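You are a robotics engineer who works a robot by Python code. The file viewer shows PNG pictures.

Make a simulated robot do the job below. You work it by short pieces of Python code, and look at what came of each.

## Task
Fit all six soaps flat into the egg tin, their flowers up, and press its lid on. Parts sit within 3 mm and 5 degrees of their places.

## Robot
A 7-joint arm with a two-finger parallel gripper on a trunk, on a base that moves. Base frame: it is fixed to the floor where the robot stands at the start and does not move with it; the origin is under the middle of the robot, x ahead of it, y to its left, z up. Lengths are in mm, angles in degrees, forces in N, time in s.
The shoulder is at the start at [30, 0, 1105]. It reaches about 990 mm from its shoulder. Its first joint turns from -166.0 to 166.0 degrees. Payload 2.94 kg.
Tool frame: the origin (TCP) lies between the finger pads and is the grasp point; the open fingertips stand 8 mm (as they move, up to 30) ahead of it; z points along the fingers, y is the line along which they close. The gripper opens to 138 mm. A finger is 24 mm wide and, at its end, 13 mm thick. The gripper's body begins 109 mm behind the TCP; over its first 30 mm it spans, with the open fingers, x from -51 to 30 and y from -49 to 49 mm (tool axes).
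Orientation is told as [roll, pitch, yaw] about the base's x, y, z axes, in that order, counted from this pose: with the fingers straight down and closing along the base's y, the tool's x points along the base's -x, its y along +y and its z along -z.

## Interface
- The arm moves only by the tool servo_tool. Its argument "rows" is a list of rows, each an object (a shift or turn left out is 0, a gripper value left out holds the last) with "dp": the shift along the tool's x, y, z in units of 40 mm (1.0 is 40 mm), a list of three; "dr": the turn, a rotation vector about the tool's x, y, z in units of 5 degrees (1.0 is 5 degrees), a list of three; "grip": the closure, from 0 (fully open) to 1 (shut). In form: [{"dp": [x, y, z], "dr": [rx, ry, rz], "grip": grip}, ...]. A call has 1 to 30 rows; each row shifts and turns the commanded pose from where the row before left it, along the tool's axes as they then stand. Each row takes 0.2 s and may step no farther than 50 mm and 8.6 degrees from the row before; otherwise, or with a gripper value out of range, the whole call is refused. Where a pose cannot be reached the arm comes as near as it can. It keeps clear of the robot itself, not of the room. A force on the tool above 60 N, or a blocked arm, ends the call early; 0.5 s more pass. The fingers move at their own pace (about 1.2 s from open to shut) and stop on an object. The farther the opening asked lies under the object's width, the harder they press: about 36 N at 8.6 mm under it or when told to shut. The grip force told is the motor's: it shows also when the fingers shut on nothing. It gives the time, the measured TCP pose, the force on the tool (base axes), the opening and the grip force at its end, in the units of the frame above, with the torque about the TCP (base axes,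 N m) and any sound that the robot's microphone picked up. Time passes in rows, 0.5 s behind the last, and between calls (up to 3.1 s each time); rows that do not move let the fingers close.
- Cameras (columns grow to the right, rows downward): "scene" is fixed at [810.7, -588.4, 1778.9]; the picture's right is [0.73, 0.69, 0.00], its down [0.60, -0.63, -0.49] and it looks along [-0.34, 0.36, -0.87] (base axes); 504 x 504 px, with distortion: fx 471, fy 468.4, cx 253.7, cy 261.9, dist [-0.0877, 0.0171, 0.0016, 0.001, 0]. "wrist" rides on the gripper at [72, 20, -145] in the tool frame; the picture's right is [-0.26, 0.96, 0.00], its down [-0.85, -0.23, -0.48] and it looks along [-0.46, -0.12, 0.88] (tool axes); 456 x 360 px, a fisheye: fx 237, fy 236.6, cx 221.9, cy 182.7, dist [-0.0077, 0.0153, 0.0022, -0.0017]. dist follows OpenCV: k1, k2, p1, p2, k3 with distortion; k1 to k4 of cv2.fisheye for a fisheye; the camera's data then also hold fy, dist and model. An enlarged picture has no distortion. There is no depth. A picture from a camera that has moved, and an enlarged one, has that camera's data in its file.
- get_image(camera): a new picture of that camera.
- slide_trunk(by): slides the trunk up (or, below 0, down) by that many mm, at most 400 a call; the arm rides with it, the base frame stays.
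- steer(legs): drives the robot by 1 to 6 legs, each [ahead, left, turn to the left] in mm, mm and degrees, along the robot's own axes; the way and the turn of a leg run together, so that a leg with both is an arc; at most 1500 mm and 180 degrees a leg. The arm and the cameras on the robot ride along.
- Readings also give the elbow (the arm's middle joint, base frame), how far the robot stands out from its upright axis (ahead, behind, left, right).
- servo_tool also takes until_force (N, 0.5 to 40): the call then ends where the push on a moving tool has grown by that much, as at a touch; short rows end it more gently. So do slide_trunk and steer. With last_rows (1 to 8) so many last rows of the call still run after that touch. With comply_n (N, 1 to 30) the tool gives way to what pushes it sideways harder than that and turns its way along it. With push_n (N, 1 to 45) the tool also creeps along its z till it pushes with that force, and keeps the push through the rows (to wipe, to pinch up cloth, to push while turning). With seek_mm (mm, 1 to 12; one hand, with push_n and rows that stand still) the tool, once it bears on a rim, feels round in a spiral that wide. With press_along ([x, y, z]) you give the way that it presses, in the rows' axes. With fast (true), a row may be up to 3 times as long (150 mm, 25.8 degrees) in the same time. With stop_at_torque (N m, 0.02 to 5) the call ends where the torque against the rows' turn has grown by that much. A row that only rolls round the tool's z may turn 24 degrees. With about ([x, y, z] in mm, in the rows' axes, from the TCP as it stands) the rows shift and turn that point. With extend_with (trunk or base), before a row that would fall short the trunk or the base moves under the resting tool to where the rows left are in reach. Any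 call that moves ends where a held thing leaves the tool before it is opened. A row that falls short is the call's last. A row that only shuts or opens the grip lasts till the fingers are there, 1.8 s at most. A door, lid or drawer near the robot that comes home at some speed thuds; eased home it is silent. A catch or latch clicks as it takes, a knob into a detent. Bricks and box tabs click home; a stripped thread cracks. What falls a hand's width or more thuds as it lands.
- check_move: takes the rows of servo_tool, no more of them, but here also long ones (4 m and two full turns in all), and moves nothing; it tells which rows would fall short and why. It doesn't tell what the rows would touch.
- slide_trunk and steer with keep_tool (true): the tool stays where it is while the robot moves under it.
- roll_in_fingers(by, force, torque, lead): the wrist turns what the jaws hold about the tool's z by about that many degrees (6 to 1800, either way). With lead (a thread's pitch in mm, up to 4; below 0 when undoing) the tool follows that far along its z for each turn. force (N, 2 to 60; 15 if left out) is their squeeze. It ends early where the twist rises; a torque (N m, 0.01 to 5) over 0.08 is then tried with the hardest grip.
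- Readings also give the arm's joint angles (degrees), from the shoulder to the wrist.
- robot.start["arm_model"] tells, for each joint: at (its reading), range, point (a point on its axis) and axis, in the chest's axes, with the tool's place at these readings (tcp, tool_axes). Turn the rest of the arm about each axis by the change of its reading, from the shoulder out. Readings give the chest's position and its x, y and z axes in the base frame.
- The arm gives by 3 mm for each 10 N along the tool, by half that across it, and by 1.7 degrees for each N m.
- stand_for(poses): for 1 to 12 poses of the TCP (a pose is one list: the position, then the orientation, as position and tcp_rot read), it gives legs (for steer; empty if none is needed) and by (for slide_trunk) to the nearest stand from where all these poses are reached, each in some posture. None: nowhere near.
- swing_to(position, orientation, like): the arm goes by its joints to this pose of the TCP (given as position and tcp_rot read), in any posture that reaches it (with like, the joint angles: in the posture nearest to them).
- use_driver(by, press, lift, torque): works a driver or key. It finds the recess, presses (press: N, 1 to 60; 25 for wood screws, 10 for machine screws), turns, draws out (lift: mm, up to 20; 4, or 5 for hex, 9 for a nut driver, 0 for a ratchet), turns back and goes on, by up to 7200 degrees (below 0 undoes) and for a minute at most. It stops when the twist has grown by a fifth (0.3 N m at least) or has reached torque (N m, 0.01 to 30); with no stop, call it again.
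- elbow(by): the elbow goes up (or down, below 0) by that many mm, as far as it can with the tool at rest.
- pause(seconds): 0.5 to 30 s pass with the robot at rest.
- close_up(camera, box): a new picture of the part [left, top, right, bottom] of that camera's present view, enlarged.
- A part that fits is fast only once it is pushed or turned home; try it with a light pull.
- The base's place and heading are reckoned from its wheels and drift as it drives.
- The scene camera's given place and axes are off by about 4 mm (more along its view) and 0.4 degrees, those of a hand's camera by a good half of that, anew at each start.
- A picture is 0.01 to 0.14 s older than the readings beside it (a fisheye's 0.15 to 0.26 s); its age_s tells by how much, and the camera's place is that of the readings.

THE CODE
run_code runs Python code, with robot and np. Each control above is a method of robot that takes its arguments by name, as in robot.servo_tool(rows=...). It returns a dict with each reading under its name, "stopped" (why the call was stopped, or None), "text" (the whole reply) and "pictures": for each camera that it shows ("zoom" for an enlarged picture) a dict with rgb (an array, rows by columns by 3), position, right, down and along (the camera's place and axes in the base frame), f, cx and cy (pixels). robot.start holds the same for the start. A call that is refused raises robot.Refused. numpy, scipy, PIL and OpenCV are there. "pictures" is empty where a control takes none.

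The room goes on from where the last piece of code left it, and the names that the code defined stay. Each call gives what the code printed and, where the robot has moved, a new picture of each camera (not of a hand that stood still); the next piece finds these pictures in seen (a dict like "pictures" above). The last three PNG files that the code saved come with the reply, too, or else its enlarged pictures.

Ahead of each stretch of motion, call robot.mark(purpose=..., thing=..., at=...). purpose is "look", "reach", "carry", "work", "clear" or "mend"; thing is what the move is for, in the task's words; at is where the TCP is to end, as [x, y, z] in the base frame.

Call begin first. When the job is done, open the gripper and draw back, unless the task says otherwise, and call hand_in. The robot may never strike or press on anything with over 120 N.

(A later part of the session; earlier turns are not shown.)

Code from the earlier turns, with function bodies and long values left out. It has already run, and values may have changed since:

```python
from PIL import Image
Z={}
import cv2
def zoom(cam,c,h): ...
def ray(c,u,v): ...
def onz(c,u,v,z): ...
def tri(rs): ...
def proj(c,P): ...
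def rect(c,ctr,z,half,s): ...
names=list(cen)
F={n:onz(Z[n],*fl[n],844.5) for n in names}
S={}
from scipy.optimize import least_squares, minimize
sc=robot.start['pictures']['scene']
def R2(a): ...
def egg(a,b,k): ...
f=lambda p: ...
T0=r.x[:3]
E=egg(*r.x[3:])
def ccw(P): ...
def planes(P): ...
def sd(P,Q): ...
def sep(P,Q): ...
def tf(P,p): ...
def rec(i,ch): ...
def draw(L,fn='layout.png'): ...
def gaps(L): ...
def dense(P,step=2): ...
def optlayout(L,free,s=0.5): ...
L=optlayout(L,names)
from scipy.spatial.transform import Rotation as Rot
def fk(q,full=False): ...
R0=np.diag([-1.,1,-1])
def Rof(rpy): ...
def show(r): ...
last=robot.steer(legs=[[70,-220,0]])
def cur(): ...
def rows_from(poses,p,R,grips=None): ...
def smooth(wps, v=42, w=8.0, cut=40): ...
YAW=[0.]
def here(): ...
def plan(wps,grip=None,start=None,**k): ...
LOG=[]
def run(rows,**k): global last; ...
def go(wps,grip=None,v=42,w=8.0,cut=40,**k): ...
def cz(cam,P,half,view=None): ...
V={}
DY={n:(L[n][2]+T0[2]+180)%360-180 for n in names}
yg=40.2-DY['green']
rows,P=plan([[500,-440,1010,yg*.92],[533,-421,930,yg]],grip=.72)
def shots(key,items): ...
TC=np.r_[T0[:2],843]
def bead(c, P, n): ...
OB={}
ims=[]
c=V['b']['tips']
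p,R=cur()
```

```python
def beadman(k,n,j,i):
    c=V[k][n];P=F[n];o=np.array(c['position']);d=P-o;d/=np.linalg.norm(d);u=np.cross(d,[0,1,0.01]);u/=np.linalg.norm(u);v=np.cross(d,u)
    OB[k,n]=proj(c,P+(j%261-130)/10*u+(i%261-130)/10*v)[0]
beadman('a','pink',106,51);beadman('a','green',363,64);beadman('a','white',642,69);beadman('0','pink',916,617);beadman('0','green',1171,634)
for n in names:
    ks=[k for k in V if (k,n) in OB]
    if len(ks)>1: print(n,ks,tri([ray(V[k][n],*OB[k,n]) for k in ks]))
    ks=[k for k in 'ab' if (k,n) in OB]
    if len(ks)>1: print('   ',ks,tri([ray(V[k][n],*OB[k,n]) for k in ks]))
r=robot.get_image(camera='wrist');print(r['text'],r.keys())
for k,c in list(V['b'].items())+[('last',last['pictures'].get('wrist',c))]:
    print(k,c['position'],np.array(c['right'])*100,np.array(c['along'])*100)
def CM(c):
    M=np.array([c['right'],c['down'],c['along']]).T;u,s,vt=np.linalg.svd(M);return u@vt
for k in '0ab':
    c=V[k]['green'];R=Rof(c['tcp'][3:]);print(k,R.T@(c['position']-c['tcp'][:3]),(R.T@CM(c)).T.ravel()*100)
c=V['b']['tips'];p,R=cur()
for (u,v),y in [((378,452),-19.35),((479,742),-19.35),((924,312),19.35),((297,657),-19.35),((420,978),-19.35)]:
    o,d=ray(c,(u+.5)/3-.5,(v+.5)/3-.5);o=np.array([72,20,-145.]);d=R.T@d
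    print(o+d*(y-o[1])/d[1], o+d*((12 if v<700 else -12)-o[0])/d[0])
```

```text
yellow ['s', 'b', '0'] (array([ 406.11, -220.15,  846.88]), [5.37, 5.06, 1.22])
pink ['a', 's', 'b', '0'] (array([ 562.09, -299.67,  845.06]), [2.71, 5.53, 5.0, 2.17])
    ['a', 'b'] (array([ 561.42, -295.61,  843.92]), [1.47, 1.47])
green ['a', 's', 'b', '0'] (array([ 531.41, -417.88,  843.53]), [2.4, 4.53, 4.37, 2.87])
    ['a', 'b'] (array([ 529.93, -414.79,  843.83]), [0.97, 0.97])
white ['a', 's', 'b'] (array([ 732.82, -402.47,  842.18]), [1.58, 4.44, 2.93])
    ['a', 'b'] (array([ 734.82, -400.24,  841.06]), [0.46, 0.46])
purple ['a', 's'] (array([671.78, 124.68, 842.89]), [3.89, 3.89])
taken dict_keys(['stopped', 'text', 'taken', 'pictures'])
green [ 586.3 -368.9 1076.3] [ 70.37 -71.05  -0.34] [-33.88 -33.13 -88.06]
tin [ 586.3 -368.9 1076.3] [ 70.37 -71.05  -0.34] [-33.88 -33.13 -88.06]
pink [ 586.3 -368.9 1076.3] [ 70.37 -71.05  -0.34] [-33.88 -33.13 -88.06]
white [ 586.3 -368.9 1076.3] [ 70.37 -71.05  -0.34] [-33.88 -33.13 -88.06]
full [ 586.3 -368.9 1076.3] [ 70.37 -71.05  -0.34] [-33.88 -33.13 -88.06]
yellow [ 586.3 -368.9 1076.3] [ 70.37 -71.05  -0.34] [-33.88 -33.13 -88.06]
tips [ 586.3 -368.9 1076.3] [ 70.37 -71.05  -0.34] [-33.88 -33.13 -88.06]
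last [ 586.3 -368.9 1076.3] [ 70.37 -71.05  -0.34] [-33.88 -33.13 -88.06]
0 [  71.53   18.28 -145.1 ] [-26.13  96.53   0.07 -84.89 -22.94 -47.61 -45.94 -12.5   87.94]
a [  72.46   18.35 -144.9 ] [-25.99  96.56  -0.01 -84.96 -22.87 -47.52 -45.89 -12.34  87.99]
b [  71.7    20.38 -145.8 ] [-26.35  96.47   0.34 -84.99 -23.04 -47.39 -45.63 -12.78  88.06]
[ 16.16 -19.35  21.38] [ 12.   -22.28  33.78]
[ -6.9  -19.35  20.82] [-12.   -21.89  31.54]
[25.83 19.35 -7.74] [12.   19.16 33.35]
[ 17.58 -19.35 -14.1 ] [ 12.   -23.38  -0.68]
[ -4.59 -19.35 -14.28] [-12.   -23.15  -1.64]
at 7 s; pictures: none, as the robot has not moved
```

```python
g=onz(V['b']['green'],*OB['b','green'],843.5);print(g)
FO=np.array([2.0,-0.7,0])
t=g-Rof([0,0,yg])@FO;print(t)
robot.mark(purpose='reach',thing='green soap',at=[float(t[0]),float(t[1]),865])
go([[t[0],t[1],884,yg]],grip=.76,v=25)
shots('c',dict(green=(g,55),pink=(F['pink']+[0,8,0],60),tin=(TC,100)))
for n,P in dict(green=g,pink=F['pink']+[0,8,0]).items():
    OB['c',n],im=bead(V['c'][n],P,n);print(n,tri([ray(V[k][n],*OB[k,n]) for k in 'bc']),onz(V['c'][n],*OB['c',n],843.5))
c=V['c']['green'];R=Rof(c['tcp'][3:]);print(R.T@(c['position']-c['tcp'][:3]),(R.T@CM(c)).T.ravel()*100)
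```

```text
[ 529.54 -413.92  843.5 ]
[ 529.14 -416.    843.5 ]
4 rows to [ 529.14 -416.    884.      0.      0.   -120.34]
{'stopped': None, 'time': 8.7, 'position': [527.9, -415.8, 884.3], 'tcp_rot': [-0.2, 0.0, -120.6], 'force': [0.1, 0.5, 0.1], 'wrist_torque': [0.02, -0.02, -0.03], 'finger_gap': 32.8, 'finger_force': 0.0, 'joint angles': [-3.2, 36.3, -35.2, 107.3, 28.7, 45.7, 73.1], 'chest position': [67.3, -222.9, 1106.9], 'robot x, y, heading': [65.0, -218.2, -0.3]}
["joints allow a turn about the tool's z of: [120.0, -320.0]"]
green (array([ 532.65, -410.81,  858.13]), [0.53, 0.53]) [ 527.98 -414.34  843.5 ]
pink (array([ 557.99, -287.72,  823.68]), [1.01, 1.01]) [ 559.34 -295.45  843.5 ]
[  69.82   20.13 -144.17] [-26.23  96.5   -0.13 -84.88 -23.14 -47.55 -45.91 -12.36  87.97]
at 9 s; pictures: scene, wrist, shots.png
```

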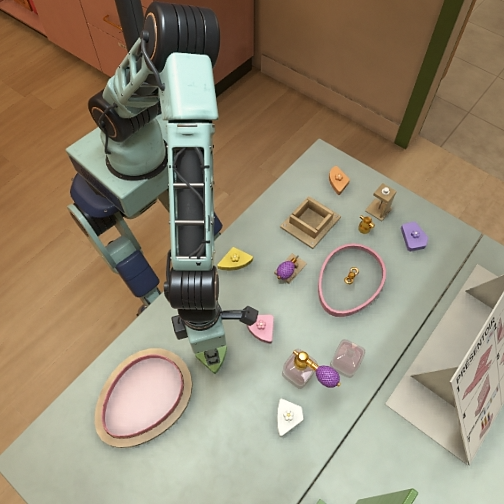

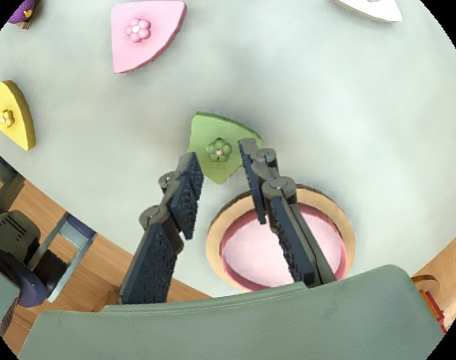

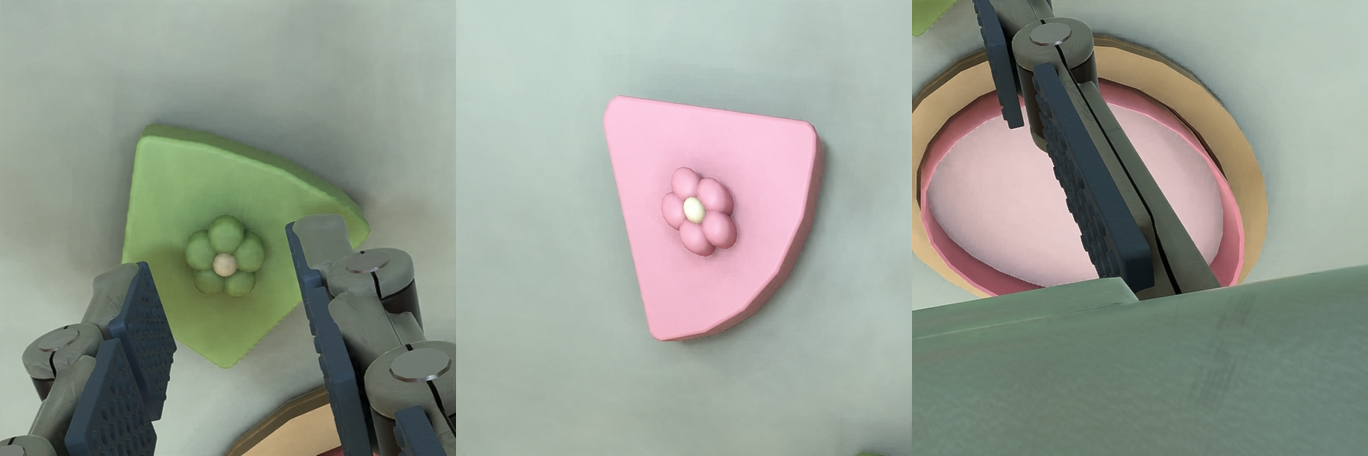

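```python
from scipy.ndimage import map_coordinates, gaussian_filter1d
Q={n:L[n][:2].copy() for n in names}
PR={};SG={};X={}
def par(k,v,s):
    X[k]=np.atleast_1d(np.array(v,float));PR[k]=X[k].copy();SG[k]=np.ones_like(X[k])*s
nE,cE=planes(E)
par('ea',np.degrees(np.arctan2(nE[:14,1],nE[:14,0])),4);par('ec',np.zeros(14),1.5)
EM=((E+np.roll(E,-1,0))/2)[:14].copy()
cuts=[k for k,v in gaps(L).items() if v<6 and k[1]!='wall'];CMID={}
for a,b in cuts:
    A=tf(S[a],L[a]);B=tf(S[b],L[b]);pa=dense(A,.3);pb=dense(B,.3)
    th=2.4 if (a,b)!=('pink','purple') else 1.8
    pts=np.vstack([pa[sd(B,pa)<th],pb[sd(A,pb)<th]]);m=pts.mean(0)
    nn=np.linalg.svd(pts-m)[2][1] if (a,b)!=('pink','purple') else Q[b]-Q[a]
    if nn@(Q[b]-Q[a])<0: nn=-nn
    CMID[a,b]=m;par(('cut',a,b),[np.degrees(np.arctan2(nn[1],nn[0])),0],[3,1])
par('gw',1.6,1);par('g',1.8,1);par('t',2,1);par('r',.7,.3);par('ztop',833.5,5);par('h',15,2);par('zrim',843,5);par('depth',17,3);par('zb',10,2)
for n in names:
    par(('pose',n,0),[*(F[n][:2]+[-4,8]),-L[n][2]],[20,20,10]);par(('bead',n),[0,0],2)
par(('pose','tin',0),T0+[-4,8,0],[20,20,10])
par('mount',np.zeros(6),[2,2,2.5,.22,.22,.22]);par(('cam','s'),[-4,8,-.5,0,0,0],[6,6,8,.4,.4,.4]);PR['cam','s'][:]=0
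MP=np.array([72,20,-145.])
MR=Rot.from_matrix([Rof(V[k]['green']['tcp'][3:]).T@CM(V[k]['green']) for k in '0abc']).mean().as_matrix()
TP={};GAP={'a':138,'b':38.7,'c':32.8}
def addview(k):
    c=next(iter(V[k].values()))
    R=Rot.from_matrix([Rof(c['tcp'][3:]),CM(c)@MR.T]).mean().as_matrix()
    TP[k]=((c['tcp'][:3]+c['position']-CM(c)@MR.T@MP)/2,R);par(('cam',k),np.zeros(6),[.5]*3+[.12]*3)
for k in 'abc': addview(k)
def rv(v): return cv2.Rodrigues(np.radians(np.array(v,float)))[0]
SCM=CM(sc)
def tool(k):
    x=X['cam',k];return TP[k][0]+x[:3],rv(x[3:])@TP[k][1]
def campose(k):
    if k[0]=='s':
        x=X['cam','s'];return sc['position']+x[:3],rv(x[3:])@SCM
    p,R=tool(k);m=X['mount'];return p+R@(MP+m[:3]),R@rv(m[3:])@MR
def cal(k,i):
    o,M=campose(k);return dict(V[k][i],position=o,right=M[:,0],down=M[:,1],along=M[:,2])
def egglines():
    a=np.radians(X['ea']);n=np.c_[np.cos(a),np.sin(a)];c=(n*EM).sum(1)+X['ec']
    return np.vstack([n,n[::-1]*[1,-1]]),np.r_[c,c[::-1]]
def lines(nm):
    n,c=egglines()
    if nm in('tin','lid'): return n,c
    n=list(n);c=list(c-X['gw'])
    for a,b in cuts:
        if nm in(a,b):
            x=X['cut',a,b];v=np.array([np.cos(np.radians(x[0])),np.sin(np.radians(x[0]))]);s=1 if nm==a else -1
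            n.append(s*v);c.append(s*(v@CMID[a,b]+x[1])-X['g'][0]/2)
    n=np.array(n);return n,np.array(c)-n@Q[nm]
def segs(n,c):
    out={}
    for i in range(len(n)):
        t=np.array([-n[i,1],n[i,0]]);p=n[i]*c[i];a=n@t;b=c-n@p;m=np.abs(a)>1e-9
        hi=(b[m&(a>0)]/a[m&(a>0)]).min();lo=(b[m&(a<0)]/a[m&(a<0)]).max()
        if hi>lo: out[i]=(p+lo*t,p+hi*t)
    return out
def poly(n,c):
    s=segs(n,c);o=sorted(s,key=lambda i:np.arctan2(n[i,1],n[i,0]));return np.array([s[i][0] for i in o])
def frame(pk,k=None):
    # origin on top face; pk=('pose',name,state): 0 on table, 'h..' held (tool frame), else in the tin
    x=X[pk];nm=pk[1]
    if str(pk[2])[0]=='h':
        p,R=tool(k.lstrip('s'));return p+R@x[:3],R@R0@rv([x[3],x[4],0])@rv([0,0,x[5]])
    if nm=='tin': z=X['zrim'][0]
    elif len(x)>3: z=x[3]
    elif pk[2]==0: z=X['ztop'][0]
    else: z=(X['zrim']-X['depth']+X['h'])[0]
    return np.r_[x[:2],z],(rv([x[4],x[5],0]) if len(x)>4 else np.eye(3))@rv([0,0,x[2]])
def kinds(nm):
    if nm=='tin': return {0:(0,0),1:(X['t'][0],0),2:(0,-X['depth'][0])}
    if nm=='lid': return {0:(X['li'][0],0),1:(X['lo'][0],0),2:(X['lo'][0],-X['lh'][0])}
    return {0:(0,0),1:(0,-X['h'][0])}
def hidden(k,W):
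    kk=k.lstrip('s')
    if kk not in TP: return np.zeros(len(W),bool)
    p,R=tool(kk);o=R.T@(campose(k)[0]-p);D=(W-p)@R-o;g=GAP[kk]/2;bad=np.zeros(len(W),bool)
    boxes=[([-55,-55,-400],[34,55,-105])]
    for s in(1,-1):
        for y0,y1,z0,z1,xx in[(g-2.5,g+17,-5,31,15),(g-2.5,g+23,-45,5,18),(g-2.5,g+40,-110,-40,18)]:
            boxes.append(([-xx,min(s*y0,s*y1),z0],[xx,max(s*y0,s*y1),z1]))
    if k[0]=='s': boxes.append(([-65,-70,-400],[100,70,-125]))
    for lo,hi in boxes:
        t0=(np.array(lo)-o)/D;t1=(np.array(hi)-o)/D
        a=np.minimum(t0,t1).max(1);b=np.maximum(t0,t1).min(1);bad|=(a<b)&(a<1)&(b>0)
    return bad
def prismhit(k,W,pk,grow=.8,up=0):
    p,R=frame(pk,k);o=R.T@(campose(k)[0]-p);D=(W-p)@R-o;bad=np.zeros(len(W),bool)
    a8=np.arange(8)*np.pi/4
    for (n,c),z0,z1 in[(lines(pk[1]),-X['h'][0],0),((np.c_[np.cos(a8),np.sin(a8)],np.full(8,10.5)),0,12)]:
        N=np.vstack([np.c_[n,0*c],[0,0,1],[0,0,-1]]);C=np.r_[c+grow,z1,-z0]
        den=D@N.T;t=(C-N@o)/den
        a=np.where(den<0,t,-1e9).max(1);b=np.where(den>0,t,1e9).min(1);bad|=(a<b)&(a<1)
    return bad
EO={}
def detect(k,i,pk,rng=2.,occ=(),use=None,intin=None):
    c=cal(k,i);nm=pk[1];p,R=frame(pk,k);o=R.T@(c['position']-p);n,cc=lines(nm)
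    lab=cv2.cvtColor(c['rgb'].astype(np.float32)/255,cv2.COLOR_RGB2Lab)*([1,1,1] if nm in('tin','white','lid') else [.5,1,1])
    pts=[];meta=[]
    for kd,(off,z) in kinds(nm).items():
        if use is not None and kd not in use: continue
        for e,(a,b) in segs(n,cc+off).items():
            l=np.linalg.norm(b-a);face=(n[e]@o[:2]-cc[e]-off)/(o[2]-z)
            if nm=='tin':
                if kd==2 and face>-.15: continue
            elif nm=='lid':
                if kd==2 and face<.15: continue
            elif (kd==0)!=(face<0) or -.0<face<.06: continue
            mg=2 if nm in('tin','lid') else 3.2
            for s in np.arange(mg,l-mg,2): pts.append(np.r_[a+(b-a)*s/l,z]);meta.append((kd,e))
    pts=np.array(pts);meta=np.array(meta);N=np.c_[n[meta[:,1]],np.zeros(len(pts))];Tn=np.c_[-N[:,1],N[:,0],N[:,2]]
    W=pts@R.T+p;ok=~hidden(k,W)
    for q in occ: ok&=~prismhit(k,W,q)
    if intin is not None:
        tp_,tR=frame(intin);oo=tR.T@(c['position']-tp_);D=(W-tp_)@tR-oo;H=oo+D*(-oo[2]/D[:,2])[:,None];en,ec=egglines();ok&=(H[:,:2]@en.T-ec).max(1)<-.6
    ss=np.arange(-rng-.5,rng+.501,.05);prof=0
    for tt in(-.7,-.35,0,.35,.7):
        uv=proj(c,((pts+tt*Tn)[:,None]+ss[None,:,None]*N[:,None]).reshape(-1,3)@R.T+p)
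        ok&=((uv>2)&(uv<lab.shape[0]-3)).all(1).reshape(len(pts),-1).all(1)
        prof=prof+np.stack([map_coordinates(lab[...,j],[uv[:,1],uv[:,0]],order=1,mode='nearest') for j in range(3)],-1).reshape(len(pts),-1,3)/5
    gr=np.linalg.norm(gaussian_filter1d(prof,3,axis=1,order=1),axis=2)[:,10:-10]/.05;ss=ss[10:-10]
    j=(gr*np.exp(-.5*(ss/rng)**2)).argmax(1)
    for _ in range(5):
        ar=np.arange(len(j));jj=np.clip(j[:,None]+[-1,0,1],0,len(ss)-1);j=jj[ar,gr[ar[:,None],jj].argmax(1)]
    ok&=(j>0)&(j<len(ss)-1)&(gr[ar,j]>6)
    uv=proj(c,(pts+ss[j][:,None]*N)@R.T+p)
    EO[k,i,pk]=(np.c_[(uv[ok]-[c['cx'],c['cy']])/c['f'],np.ones(ok.sum())],meta[ok])
def eres(key):
    k,i,pk=key;d,meta=EO[key];nm=pk[1];o,M=campose(k);p,R=frame(pk,k);o=R.T@(o-p);D=d@(R.T@M).T
    n,c=lines(nm);K=np.array(list(kinds(nm).values()))[meta[:,0]];N=n[meta[:,1]]
    H=o+D*((K[:,1]-o[2])/D[:,2])[:,None];r=(H[:,:2]*N).sum(1)-c[meta[:,1]]-K[:,0]
    tn=np.abs((D[:,:2]*N).sum(1)/D[:,2]);sec=np.sqrt(1+tn*tn)
    if nm not in('tin','lid'): r=r+X['r'][0]*(1+tn-sec)
    return r/sec
BO={}
def bres(key):
    k,i,pk=key;c=V[k][i];o,M=campose(k);p,R=frame(pk,k);q=M.T@(p+R@np.r_[X['bead',pk[1]],X['zb']]-o)
    return q[:2]-(BO[key]-[c['cx'],c['cy']])/c['f']*q[2]
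def solve(free,ek=None,bk=None,extra=None):
    ek=list(EO) if ek is None else ek;bk=list(BO) if bk is None else bk
    ix=np.cumsum([0]+[len(X[k]) for k in free])
    def rob(r): return np.sign(r)*np.sqrt(2*np.log1p(r*r/2))
    def f(x):
        for j,k in enumerate(free): X[k]=x[ix[j]:ix[j+1]].copy()
        return np.concatenate([.6*rob(eres(k)/.1) for k in ek]+[rob(bres(k)/(.4 if k[0]=='a' else .12)) for k in bk]+[(X[k]-PR[k])/SG[k] for k in free]+([extra()] if extra else []))
    r=least_squares(f,np.concatenate([X[k] for k in free]),x_scale='jac',max_nfev=25,ftol=1e-4);f(r.x)
    sg=np.sqrt(np.diag(np.linalg.inv(r.jac.T@r.jac)));return {k:sg[ix[j]:ix[j+1]] for j,k in enumerate(free)}
def overlay(k,i,pks,s=2):
    c=cal(k,i);im=cv2.resize(c['rgb'],None,fx=s,fy=s,interpolation=cv2.INTER_CUBIC)
    g=lambda uv:np.round(((uv+.5)*s-.5)*16).astype(np.int32)
    for pk in pks:
        p,R=frame(pk,k);n,cc=lines(pk[1])
        for off,z in kinds(pk[1]).values():
            P=poly(n,cc+off);cv2.polylines(im,[g(proj(c,np.c_[P,np.full(len(P),z)]@R.T+p))],True,(0,0,255),1,cv2.LINE_AA,4)
        if (k,i,pk) in EO:
            for q,r in zip(g(EO[k,i,pk][0][:,:2]*c['f']+[c['cx'],c['cy']]),eres((k,i,pk))): cv2.circle(im,(int(q[0]),int(q[1])),28,(0,255,0) if abs(r)<.25 else (255,0,0),-1,cv2.LINE_AA,4)
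    return im
for (k,n),uv in OB.items():
    if k!='0': BO[k,n,('pose',n,0)]=uv
import time;t0=time.time()
TIN=('pose','tin',0)
solve([k for k in X if k[0]=='cam' or (k[0]=='pose' and k[1]!='tin')]+['mount','ztop'],ek=[])
X[TIN][:2]=onz(cal('s','tin'),*proj(V['s']['tin'],np.r_[T0[:2],843.5])[0],X['ztop'][0]+9.5)[:2];X['zrim'][0]=X['ztop'][0]+9.5
print({k:X[k] for k in X if k[0] in('cam','pose') or k in('mount','ztop')})
jobs=[(k,n,('pose',n,0)) for k in 'sbc' for n in names if n in V[k]]+[('s','tin%d'%j,TIN) for j in range(4)]
for rng in(1.5,.8):
    for j in jobs: detect(*j,rng=min(rng,1.) if j[2]==TIN else rng)
    sg=solve(list(X))
print(time.time()-t0)
for k in X: print(k,X[k],sg[k])
print({k[:2]:(len(EO[k][0]),round(float(np.median(np.abs(eres(k)))),2)) for k in EO})
Image.fromarray(np.hstack([overlay('b','tin',[TIN]),overlay('c','green',[('pose','green',0)])])).save('o1.png')
Image.fromarray(np.hstack([overlay('s','tin0',[TIN]),overlay('s','tin1',[TIN])])).save('o2.png')
```

```text
{'ztop': array([834.61]), ('pose', 'yellow', 0): array([ 402.69, -214.75, -151.05]), ('pose', 'pink', 0): array([ 560.85, -295.92,   60.74]), ('pose', 'green', 0): array([ 529.9 , -414.14,  113.64]), ('pose', 'white', 0): array([ 730.22, -399.61,  -80.05]), ('pose', 'orange', 0): array([ 428.4 ,  142.37, -172.58]), ('pose', 'purple', 0): array([672.69, 130.69,  71.64]), ('pose', 'tin', 0): array([ 490.19, -575.17,  -85.82]), 'mount': array([-0.5 ,  0.86,  1.12,  0.02, -0.02, -0.03]), ('cam', 's'): array([-0.23,  7.66,  8.43, -0.1 ,  0.09, -0.14]), ('cam', 'a'): array([-0.02,  0.01,  0.02,  0.13, -0.  ,  0.  ]), ('cam', 'b'): array([-0.64,  0.18, -0.52,  0.04,  0.16, -0.  ]), ('cam', 'c'): array([ 0.65, -0.25,  0.46,  0.03, -0.04,  0.01])}
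5.359886169433594
ea [ 10.73  29.86  44.23  54.45  62.96  70.77  78.73  87.75  98.52 111.11
 125.42 141.   156.48 172.5 ] [0.97 0.77 0.51 0.33 0.26 0.23 0.27 0.27 0.27 0.27 0.29 0.32 0.41 0.41]
ec [-0.35 -0.18  0.02  0.15  0.23  0.23  0.18  0.1   0.06  0.05  0.14  0.31
  0.53  0.71] [0.47 0.42 0.37 0.33 0.29 0.26 0.25 0.24 0.25 0.29 0.34 0.39 0.43 0.45]
('cut', 'orange', 'white') [-111.77   -0.03] [0.13 0.16]
('cut', 'orange', 'purple') [179.    -0.24] [0.17 0.36]
('cut', 'yellow', 'pink') [-106.26   -0.99] [0.13 0.12]
('cut', 'yellow', 'purple') [-22.43   0.14] [0.14 0.33]
('cut', 'pink', 'green') [-22.48  -0.58] [0.12 0.32]
('cut', 'pink', 'purple') [32.44  0.23] [2.99 0.31]
('cut', 'white', 'green') [-170.49   -0.06] [0.13 0.34]
('cut', 'white', 'purple') [129.67  -0.08] [0.35 0.23]
('cut', 'green', 'purple') [73.8   0.23] [0.2  0.11]
gw [1.25] [0.22]
g [1.53] [0.14]
t [1.95] [0.02]
r [0.99] [0.24]
ztop [836.54] [2.26]
h [15.62] [0.32]
zrim [844.63] [3.24]
depth [16.42] [0.1]
zb [8.39] [0.24]
('pose', 'yellow', 0) [ 402.65 -215.4  -150.11] [1.3  1.35 0.21]
('bead', 'yellow') [0.29 0.52] [0.38 0.22]
('pose', 'pink', 0) [ 561.45 -297.08   60.75] [1.16 1.32 0.21]
('bead', 'pink') [-0.39  1.22] [0.39 0.13]
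('pose', 'green', 0) [ 529.44 -414.37  114.08] [0.86 0.86 0.2 ]
('bead', 'green') [-0.21  0.12] [0.35 0.17]
('pose', 'white', 0) [ 729.16 -400.29  -79.57] [1.36 1.35 0.2 ]
('bead', 'white') [-0.17 -0.21] [0.38 0.15]
('pose', 'orange', 0) [ 428.44  139.42 -171.43] [2.26 2.57 0.22]
('bead', 'orange') [ 0.34 -0.83] [0.42 0.23]
('pose', 'purple', 0) [671.53 127.02  71.65] [2.4  2.55 0.24]
('bead', 'purple') [1.3  0.46] [0.38 0.17]
('pose', 'tin', 0) [ 489.73 -575.19  -85.87] [1.39 0.67 0.18]
mount [-1.92  0.48  1.6  -0.    0.09 -0.04] [1.1  1.01 2.04 0.08 0.08 0.17]
('cam', 's') [-1.19  6.53  4.28 -0.02  0.13 -0.14] [1.81 1.56 3.25 0.06 0.07 0.18]
('cam', 'a') [ 0.05  0.03  0.06  0.11 -0.05  0.  ] [0.5  0.5  0.49 0.09 0.1  0.08]
('cam', 'b') [-0.8   0.22 -0.74  0.06  0.13 -0.03] [0.36 0.36 0.36 0.08 0.08 0.07]
('cam', 'c') [ 0.76 -0.29  0.62  0.07 -0.08  0.03] [0.36 0.36 0.37 0.09 0.11 0.07]
{('s', 'yellow'): (86, 0.02), ('s', 'pink'): (75, 0.02), ('s', 'green'): (85, 0.02), ('s', 'white'): (67, 0.01), ('s', 'orange'): (78, 0.02), ('s', 'purple'): (91, 0.02), ('b', 'yellow'): (85, 0.02), ('b', 'pink'): (75, 0.03), ('b', 'green'): (73, 0.02), ('b', 'white'): (80, 0.02), ('c', 'pink'): (81, 0.02), ('c', 'green'): (52, 0.03), ('s', 'tin0'): (159, 0.03), ('s', 'tin1'): (198, 0.08), ('s', 'tin2'): (224, 0.02), ('s', 'tin3'): (113, 0.03)}
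at 9 s; pictures: o1.png
```

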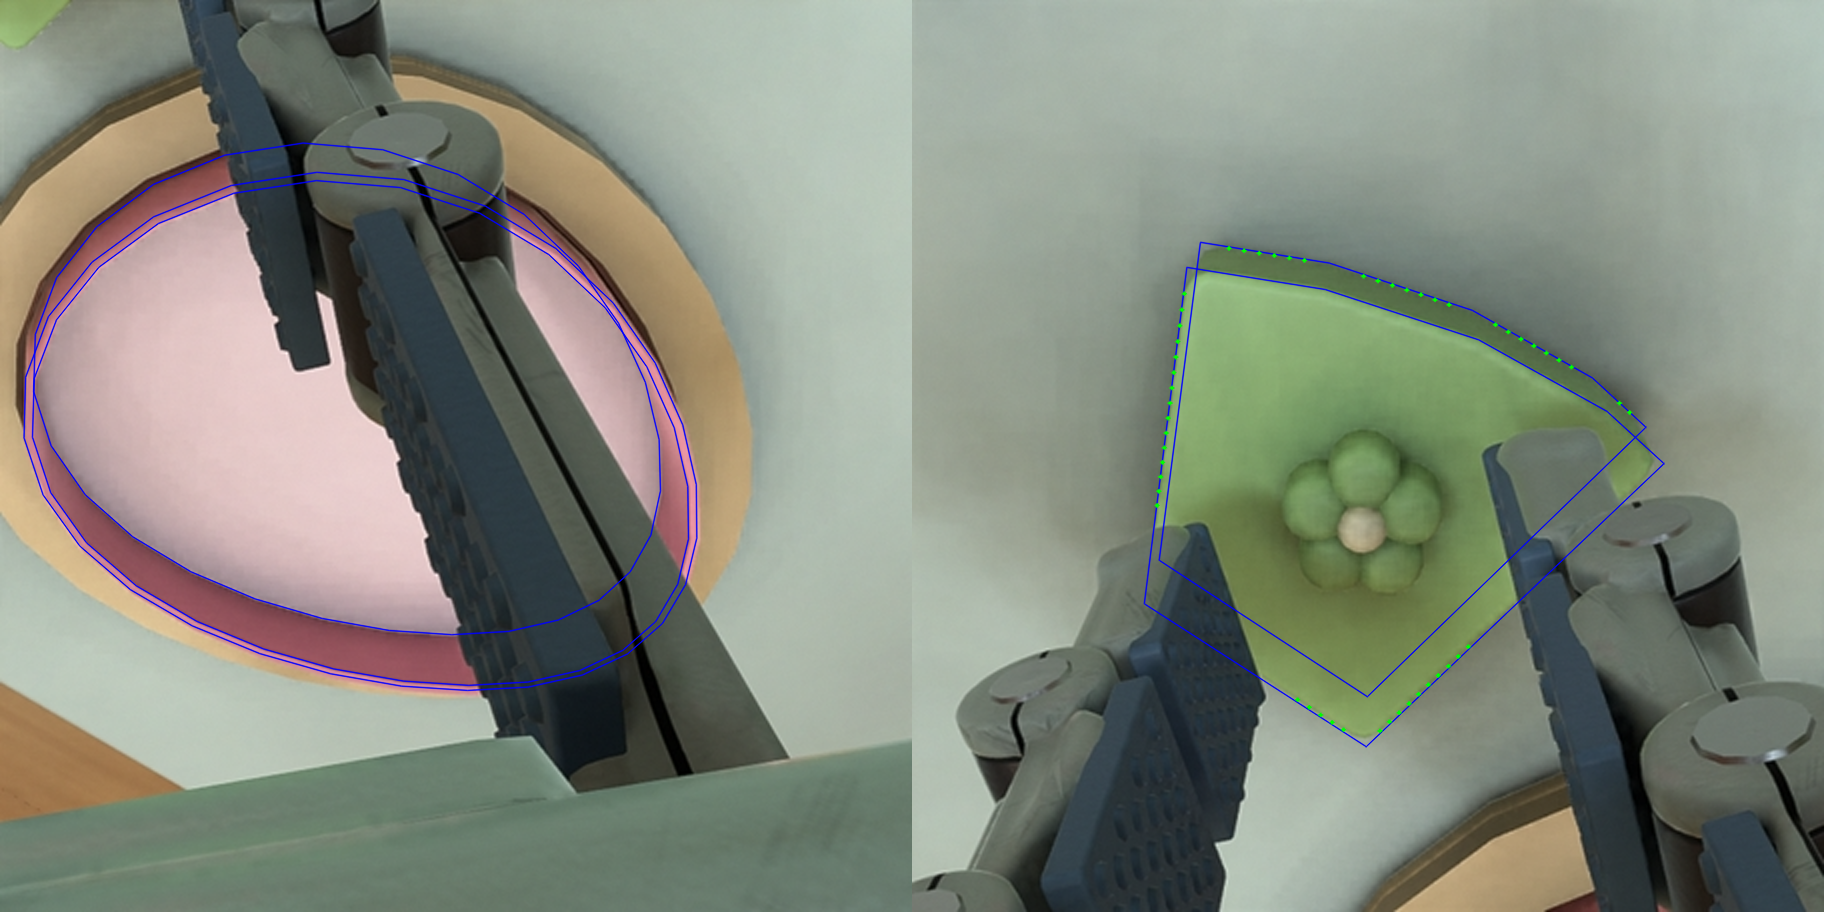

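```python
par('tip',[29.5,19.8,12],[1.5,.6,.4])
def tipres():
    c=V['b']['tips'];m=X['mount'];o=MP+m[:3];M=rv(m[3:])@MR;z,y,x=X['tip'];out=[]
    for (u,v),P in [((378,452),[x,-y,z]),((479,742),[-x,-y,z]),((924,310),[x,y,z])]:
        q=M.T@(np.array(P)-o);out+=list(q[:2]-(np.array([u+.5,v+.5])/3-.5-[c['cx'],c['cy']])/c['f']*q[2])
    return np.array(out)/.25
jobs+=[('b','tin',TIN),('c','tin',TIN)]
for rng in(1.,.8,.6):
    for j in jobs: detect(*j,rng=rng)
    sg=solve(list(X),extra=tipres)
def report():
    for k in X:
        if k[0] not in('cut','bead') and k in sg: print(k,X[k],sg[k])
    print({k[:2]+k[2][1:2]:(len(EO[k][0]),round(float(np.median(np.abs(eres(k)))),2)) for k in EO})
report()
Image.fromarray(np.vstack([np.hstack([overlay('s','tin0',[TIN]),overlay('s','tin1',[TIN])])])).resize((1800,900),Image.LANCZOS).save('o2.png')
Image.fromarray(np.hstack([overlay('b','tin',[TIN]),overlay('c','tin',[TIN])])).save('o1.png')
```

```text
ea [ 10.73  30.21  44.18  54.49  63.    70.75  78.76  87.84  98.53 111.13
 125.22 140.83 156.6  172.4 ] [0.96 0.73 0.49 0.31 0.24 0.22 0.26 0.27 0.25 0.25 0.28 0.31 0.32 0.34]
ec [-0.42 -0.22 -0.05  0.1   0.17  0.18  0.14  0.06  0.01 -0.    0.1   0.26
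  0.47  0.61] [0.4  0.36 0.31 0.27 0.23 0.2  0.18 0.17 0.18 0.22 0.28 0.33 0.37 0.4 ]
gw [1.2] [0.1]
g [1.49] [0.11]
t [1.91] [0.02]
r [1.] [0.24]
ztop [836.14] [1.45]
h [15.59] [0.32]
zrim [845.13] [1.45]
depth [16.48] [0.08]
zb [8.41] [0.23]
('pose', 'yellow', 0) [ 402.42 -215.39 -150.07] [0.68 0.95 0.17]
('pose', 'pink', 0) [ 561.18 -297.     60.81] [0.66 0.86 0.17]
('pose', 'green', 0) [ 529.25 -414.28  114.15] [0.5  0.59 0.16]
('pose', 'white', 0) [ 728.98 -400.14  -79.55] [0.91 0.85 0.16]
('pose', 'orange', 0) [ 428.05  139.38 -171.4 ] [1.35 1.81 0.18]
('pose', 'purple', 0) [671.12 127.23  71.7 ] [1.54 1.64 0.21]
('pose', 'tin', 0) [ 489.86 -575.17  -85.89] [0.61 0.58 0.13]
mount [-1.87  0.2   1.97 -0.01  0.08 -0.07] [0.72 0.37 1.57 0.08 0.08 0.12]
('cam', 's') [-1.88  6.96  4.34 -0.04  0.09 -0.11] [1.49 1.25 2.96 0.05 0.06 0.13]
('cam', 'a') [ 0.02  0.06  0.04  0.11 -0.03  0.01] [0.49 0.48 0.48 0.08 0.09 0.08]
('cam', 'b') [-0.79  0.2  -0.74  0.05  0.13 -0.03] [0.35 0.35 0.35 0.08 0.08 0.07]
('cam', 'c') [ 0.78 -0.32  0.64  0.06 -0.07  0.04] [0.35 0.35 0.36 0.08 0.1  0.07]
tip [29.37 19.99 12.09] [1.32 0.23 0.18]
{('s', 'yellow', 'yellow'): (85, 0.02), ('s', 'pink', 'pink'): (75, 0.03), ('s', 'green', 'green'): (85, 0.02), ('s', 'white', 'white'): (67, 0.03), ('s', 'orange', 'orange'): (79, 0.03), ('s', 'purple', 'purple'): (91, 0.02), ('b', 'yellow', 'yellow'): (83, 0.01), ('b', 'pink', 'pink'): (75, 0.03), ('b', 'green', 'green'): (73, 0.01), ('b', 'white', 'white'): (80, 0.02), ('c', 'pink', 'pink'): (80, 0.02), ('c', 'green', 'green'): (51, 0.03), ('s', 'tin0', 'tin'): (189, 0.05), ('s', 'tin1', 'tin'): (200, 0.05), ('s', 'tin2', 'tin'): (223, 0.04), ('s', 'tin3', 'tin'): (131, 0.05), ('b', 'tin', 'tin'): (97, 0.06), ('c', 'tin', 'tin'): (32, 0.1)}
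at 9 s; pictures: o2.png, o1.png
```

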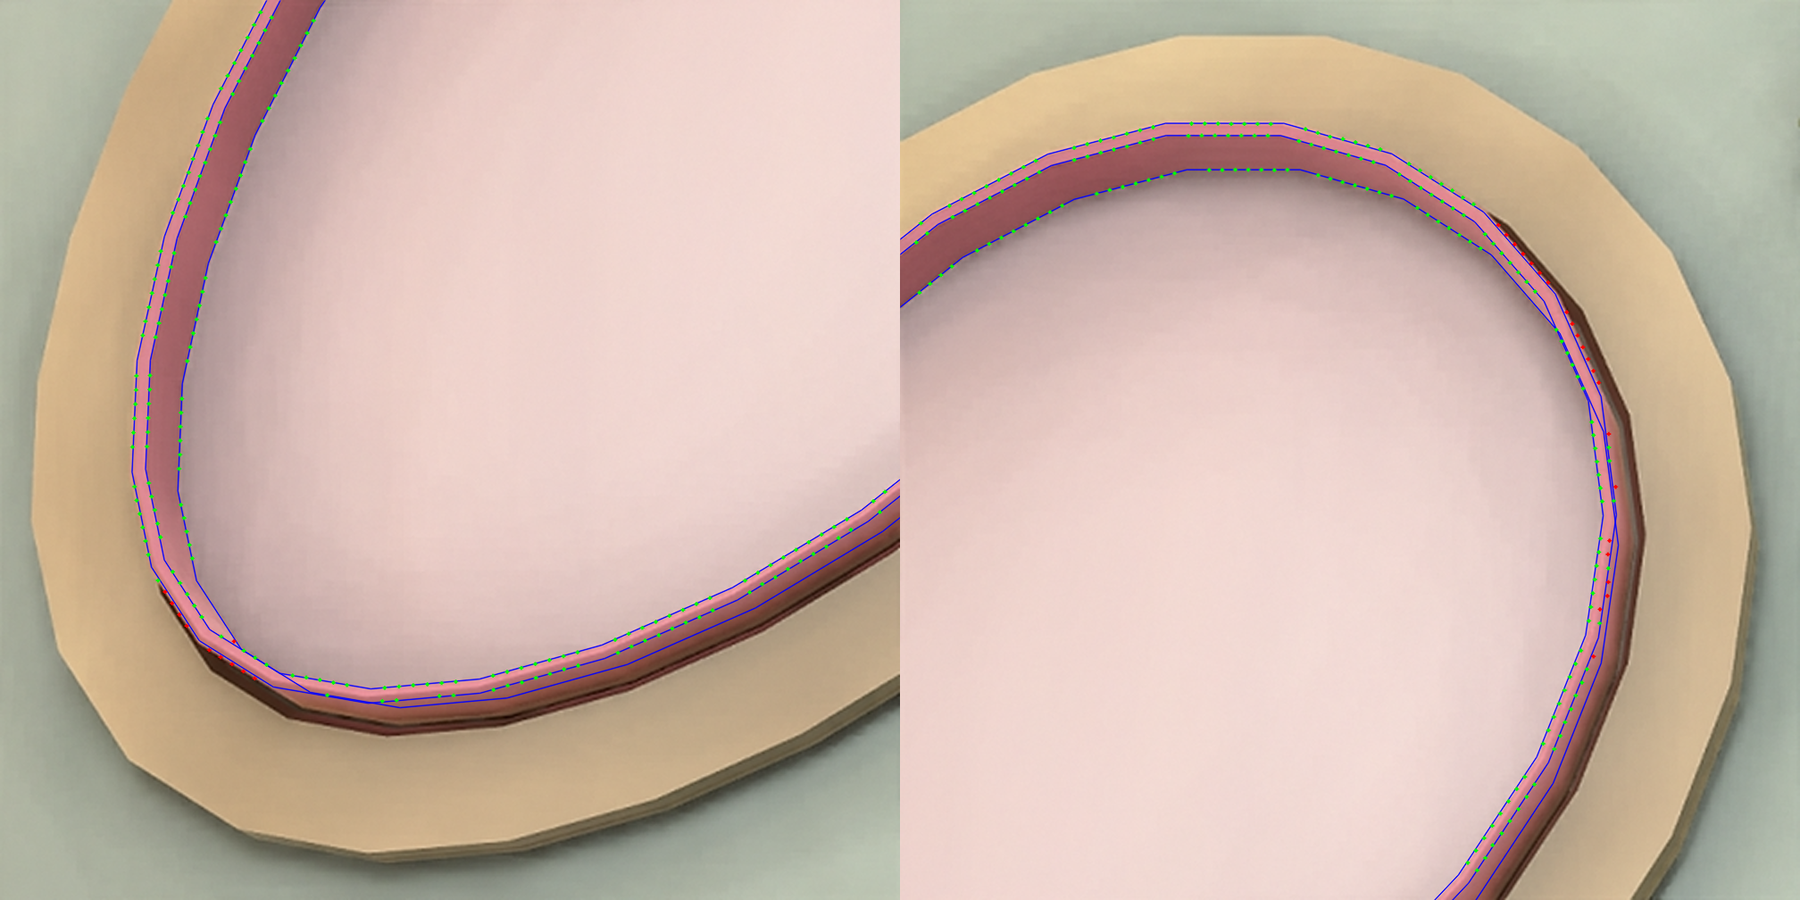

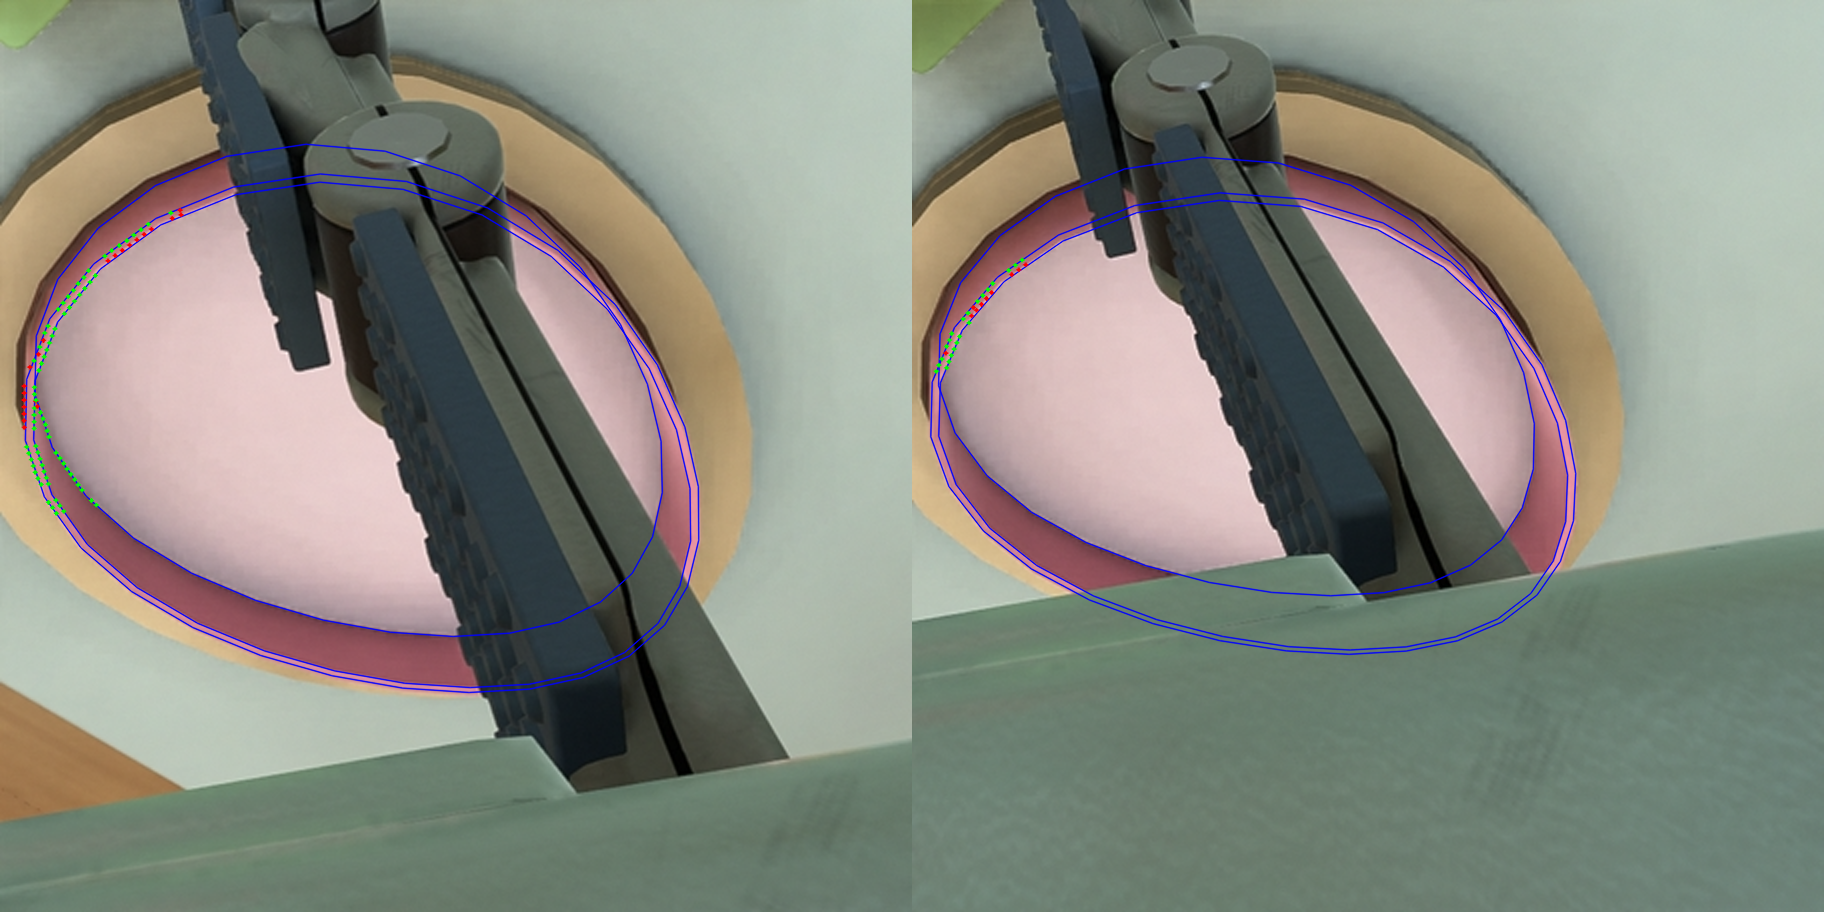

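```python
def hidden(k,W):
    kk=k.lstrip('s')
    if kk not in TP: return np.zeros(len(W),bool)
    p,R=tool(kk);o=R.T@(campose(k)[0]-p);D=(W-p)@R-o;g=GAP[kk]/2;bad=np.zeros(len(W),bool)
    boxes=[([-55,-70,-400],[31,70,-112])]
    for s in(1,-1):
        for y0,y1,z0,z1,xx in[(g-1.5,g+16,-5,31,14),(g-1.5,g+20,-45,5,16),(g-1.5,g+22,-110,-40,16)]:
            boxes.append(([-xx,min(s*y0,s*y1),z0],[xx,max(s*y0,s*y1),z1]))
    if k[0]=='s': boxes+=[([-65,-70,-400],[100,70,-125]),([-55,-60,-400],[35,60,-104])]
    for lo,hi in boxes:
        t0=(np.array(lo)-o)/D;t1=(np.array(hi)-o)/D
        a=np.minimum(t0,t1).max(1);b=np.maximum(t0,t1).min(1);bad|=(a<b)&(a<1)&(b>0)
    return bad
def p6(p,R,near=None):
    e=Rot.from_matrix(R@R0).as_euler('xyz',degrees=True);near=YAW[0] if near is None else near
    e[2]+=360*round((near-e[2])/360);return np.r_[p,e]
CMD=[p6(*tool('c'))];print(CMD)
def go(wps,grip=None,v=42,w=8.0,cut=40,pre=[],post=[],**k):
    rows,P=plan(wps,grip,start=CMD[0],v=v,w=w,cut=cut);print(len(rows),'rows to',P[-1]);YAW[0]=P[-1][5]
    r=run(pre+rows+post,**k);CMD[0]=P[-1] if not r['stopped'] else here();return r
def graspat(n,yaw,z):
    p,R=frame(('pose',n,0));a=X['pose',n,0][2];k=round((yaw+90-a)/36);yaw=a+36*k-90
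    q=p+R@np.r_[X['bead',n],0]+Rof([0,0,yaw])[:,1]*(.6 if k%2==0 else -.6)
    return [float(q[0]),float(q[1]),float(z),float(yaw)]
STILL=dict(dp=[0,0,0])
G=graspat('green',-120,866.3);print(G)
robot.mark(purpose='reach',thing='green soap',at=G[:3])
go([G],v=6,until_force=3,post=[STILL]*3);
```

```text
[array([ 528.25, -417.19,  884.54,   -0.12,    0.06, -120.58])]
[529.7443749714113, -414.8302681645997, 866.3, -119.85487934039558]
5 rows to [ 529.74 -414.83  866.3     0.      0.   -119.85]
{'stopped': None, 'time': 10.5, 'position': [531.9, -412.6, 866.7], 'tcp_rot': [0.2, 0.1, -120.0], 'force': [-0.1, -1.0, -0.6], 'wrist_torque': [0.0, 0.01, -0.02], 'finger_gap': 32.8, 'finger_force': 0.1, 'joint angles': [-2.7, 37.9, -33.8, 107.8, 29.9, 43.3, 71.9], 'chest position': [67.3, -223.0, 1106.9], 'robot x, y, heading': [65.0, -218.2, -0.3]}
['mean force: [-0.22, 0.01, -0.09]', "joints allow a turn about the tool's z of: [120.0, -320.0]"]
at 11 s; pictures: scene, wrist
```

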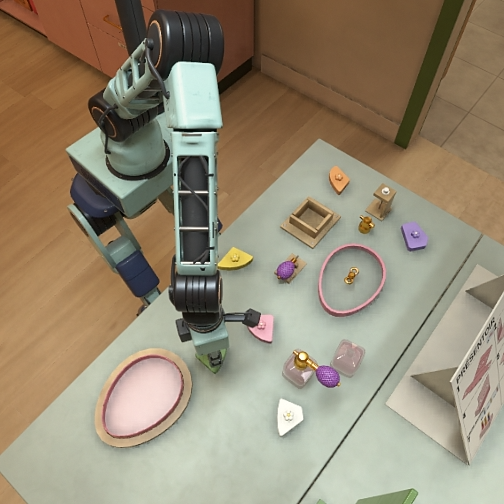

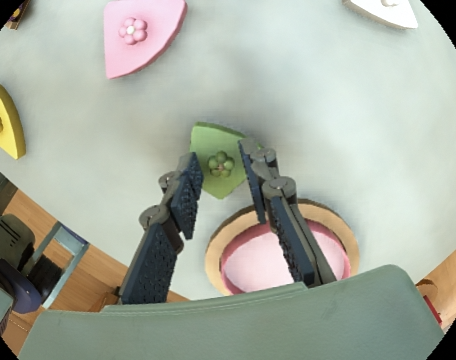

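```python
def where(pk,k=None):
    p,R=frame(pk,k);return p+R@np.r_[X['bead',pk[1]],X['zb']] if ('bead',pk[1]) in X else p
def view(k,items):
    shots(k,items);GAP[k]=last['finger_gap'];addview(k)
def addbead(k,i,pk):
    P=where(pk,k)
    if hidden(k,P+np.array([[0,0,0.]]))[0]: return
    uv,im=bead(cal(k,i),P,pk[1]);BO[k,i,pk]=uv
    e=bres((k,i,pk))
    if np.linalg.norm(e)>4.2: print('bead off',k,i,pk,e);del BO[k,i,pk]
GR=('pose','green',0);PK=('pose','pink',0)
view('d',dict(green=(where(GR),50),pink=(where(PK),60),tin=(frame(TIN)[0],100)))
addbead('d','green',GR);addbead('d','pink',PK)
solve([('cam','d')],ek=[])
jobs+=[('d','green',GR),('d','pink',PK),('d','tin',TIN)]
for rng in(1.,.6):
    for j in jobs: detect(*j,rng=rng if j[0]=='d' else .6)
    sg=solve(list(X),extra=tipres)
report()
for k in 'bcd':
    c=V[k]['green'];print(k,'fit',p6(*tool(k)),'read',c['tcp'],'cam',p6(c['position']-CM(c)@MR.T@MP,CM(c)@MR.T))
p,R=tool('d');print('flower in tool',R.T@(where(GR)-p),R.T@(frame(GR)[0]-p))
for l in LOG:
    q,Rq=fk(l['joint angles']);print(q+l['chest position'],l['chest axes'],p6(q,Rq)[3:])
Image.fromarray(np.hstack([overlay('d','green',[GR]),overlay('d','tin',[TIN])])).save('shots.png')
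```

```text
ea [ 10.75  30.03  44.18  54.5   63.    70.77  78.71  87.81  98.43 111.12
 125.2  140.9  156.71 172.33] [0.97 0.72 0.49 0.3  0.23 0.2  0.22 0.22 0.2  0.21 0.24 0.29 0.29 0.32]
ec [-0.55 -0.36 -0.17 -0.01  0.08  0.1   0.05 -0.03 -0.08 -0.09  0.01  0.16
  0.36  0.48] [0.4  0.36 0.31 0.26 0.23 0.2  0.17 0.16 0.18 0.21 0.27 0.33 0.37 0.39]
gw [1.19] [0.1]
g [1.48] [0.1]
t [1.93] [0.01]
r [1.01] [0.23]
ztop [836.27] [1.44]
h [15.58] [0.32]
zrim [845.32] [1.44]
depth [16.46] [0.06]
zb [8.37] [0.23]
('pose', 'yellow', 0) [ 402.67 -215.8  -150.07] [0.65 0.91 0.17]
('pose', 'pink', 0) [ 561.16 -297.41   60.8 ] [0.62 0.82 0.17]
('pose', 'green', 0) [ 529.36 -414.46  114.13] [0.47 0.56 0.16]
('pose', 'white', 0) [ 728.74 -400.43  -79.58] [0.86 0.81 0.16]
('pose', 'orange', 0) [ 428.11  138.53 -171.42] [1.29 1.73 0.18]
('pose', 'purple', 0) [670.97 126.28  71.65] [1.47 1.57 0.2 ]
('pose', 'tin', 0) [ 490.02 -575.11  -85.88] [0.58 0.55 0.13]
mount [-2.1   0.13  2.6   0.01  0.05 -0.1 ] [0.68 0.34 1.55 0.06 0.07 0.12]
('cam', 's') [-1.37  6.86  2.8  -0.02  0.14 -0.11] [1.26 1.15 2.87 0.04 0.05 0.12]
('cam', 'a') [ 0.08  0.12  0.02  0.12 -0.03 -0.02] [0.49 0.47 0.48 0.07 0.08 0.07]
('cam', 'b') [-0.55  0.21 -0.33  0.07  0.11 -0.07] [0.29 0.29 0.29 0.06 0.06 0.06]
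('cam', 'c') [ 1.03 -0.29  1.11  0.07 -0.08  0.  ] [0.29 0.28 0.29 0.06 0.07 0.06]
tip [29.1  19.89 12.04] [1.32 0.22 0.18]
('cam', 'd') [-0.55 -0.09 -0.86 -0.04  0.06  0.12] [0.29 0.29 0.3  0.07 0.07 0.06]
{('s', 'yellow', 'yellow'): (85, 0.02), ('s', 'pink', 'pink'): (75, 0.03), ('s', 'green', 'green'): (85, 0.02), ('s', 'white', 'white'): (67, 0.03), ('s', 'orange', 'orange'): (79, 0.02), ('s', 'purple', 'purple'): (91, 0.02), ('b', 'yellow', 'yellow'): (84, 0.01), ('b', 'pink', 'pink'): (75, 0.02), ('b', 'green', 'green'): (77, 0.02), ('b', 'white', 'white'): (80, 0.02), ('c', 'pink', 'pink'): (80, 0.02), ('c', 'green', 'green'): (55, 0.03), ('s', 'tin0', 'tin'): (190, 0.05), ('s', 'tin1', 'tin'): (201, 0.05), ('s', 'tin2', 'tin'): (221, 0.04), ('s', 'tin3', 'tin'): (132, 0.05), ('b', 'tin', 'tin'): (214, 0.08), ('c', 'tin', 'tin'): (187, 0.06), ('d', 'green', 'green'): (42, 0.02), ('d', 'pink', 'pink'): (75, 0.03), ('d', 'tin', 'tin'): (117, 0.07)}
b fit [ 532.23 -420.55  930.52   -0.2     0.07 -120.12] read [ 532.8 -420.8  930.5    0.     0.  -120. ] cam [ 532.76 -420.73  931.19   -0.13    0.12 -120.1 ]
c fit [ 528.5  -417.17  885.01   -0.11    0.08 -120.61] read [ 527.9 -415.8  884.3   -0.2    0.  -120.6] cam [ 527.04 -417.95  883.49   -0.09   -0.05 -120.63]
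d fit [ 530.56 -412.73  865.68    0.13    0.02 -119.82] read [ 531.9 -412.6  866.7    0.2    0.1 -120. ] cam [ 530.32 -412.67  866.38    0.11    0.06 -119.88]
flower in tool [-2.36 -0.19 21.05] [-2.11 -0.25 29.41]
[ 533.3  -420.43  931.07] [[1.0, -0.0016, 0.0001], [0.0016, 1.0, 0.0], [-0.0001, 0.0, 1.0]] [  -0.13    0.1  -119.98]
[ 528.39 -416.22  884.24] [[1.0, -0.0016, -0.0001], [0.0016, 1.0, -0.0001], [0.0001, 0.0001, 1.0]] [  -0.22    0.13 -120.52]
[ 530.21 -413.11  867.23] [[1.0, -0.0016, 0.0], [0.0016, 1.0, 0.0], [0.0, 0.0, 1.0]] [   0.05    0.01 -119.73]
at 11 s; pictures: shots.png
```

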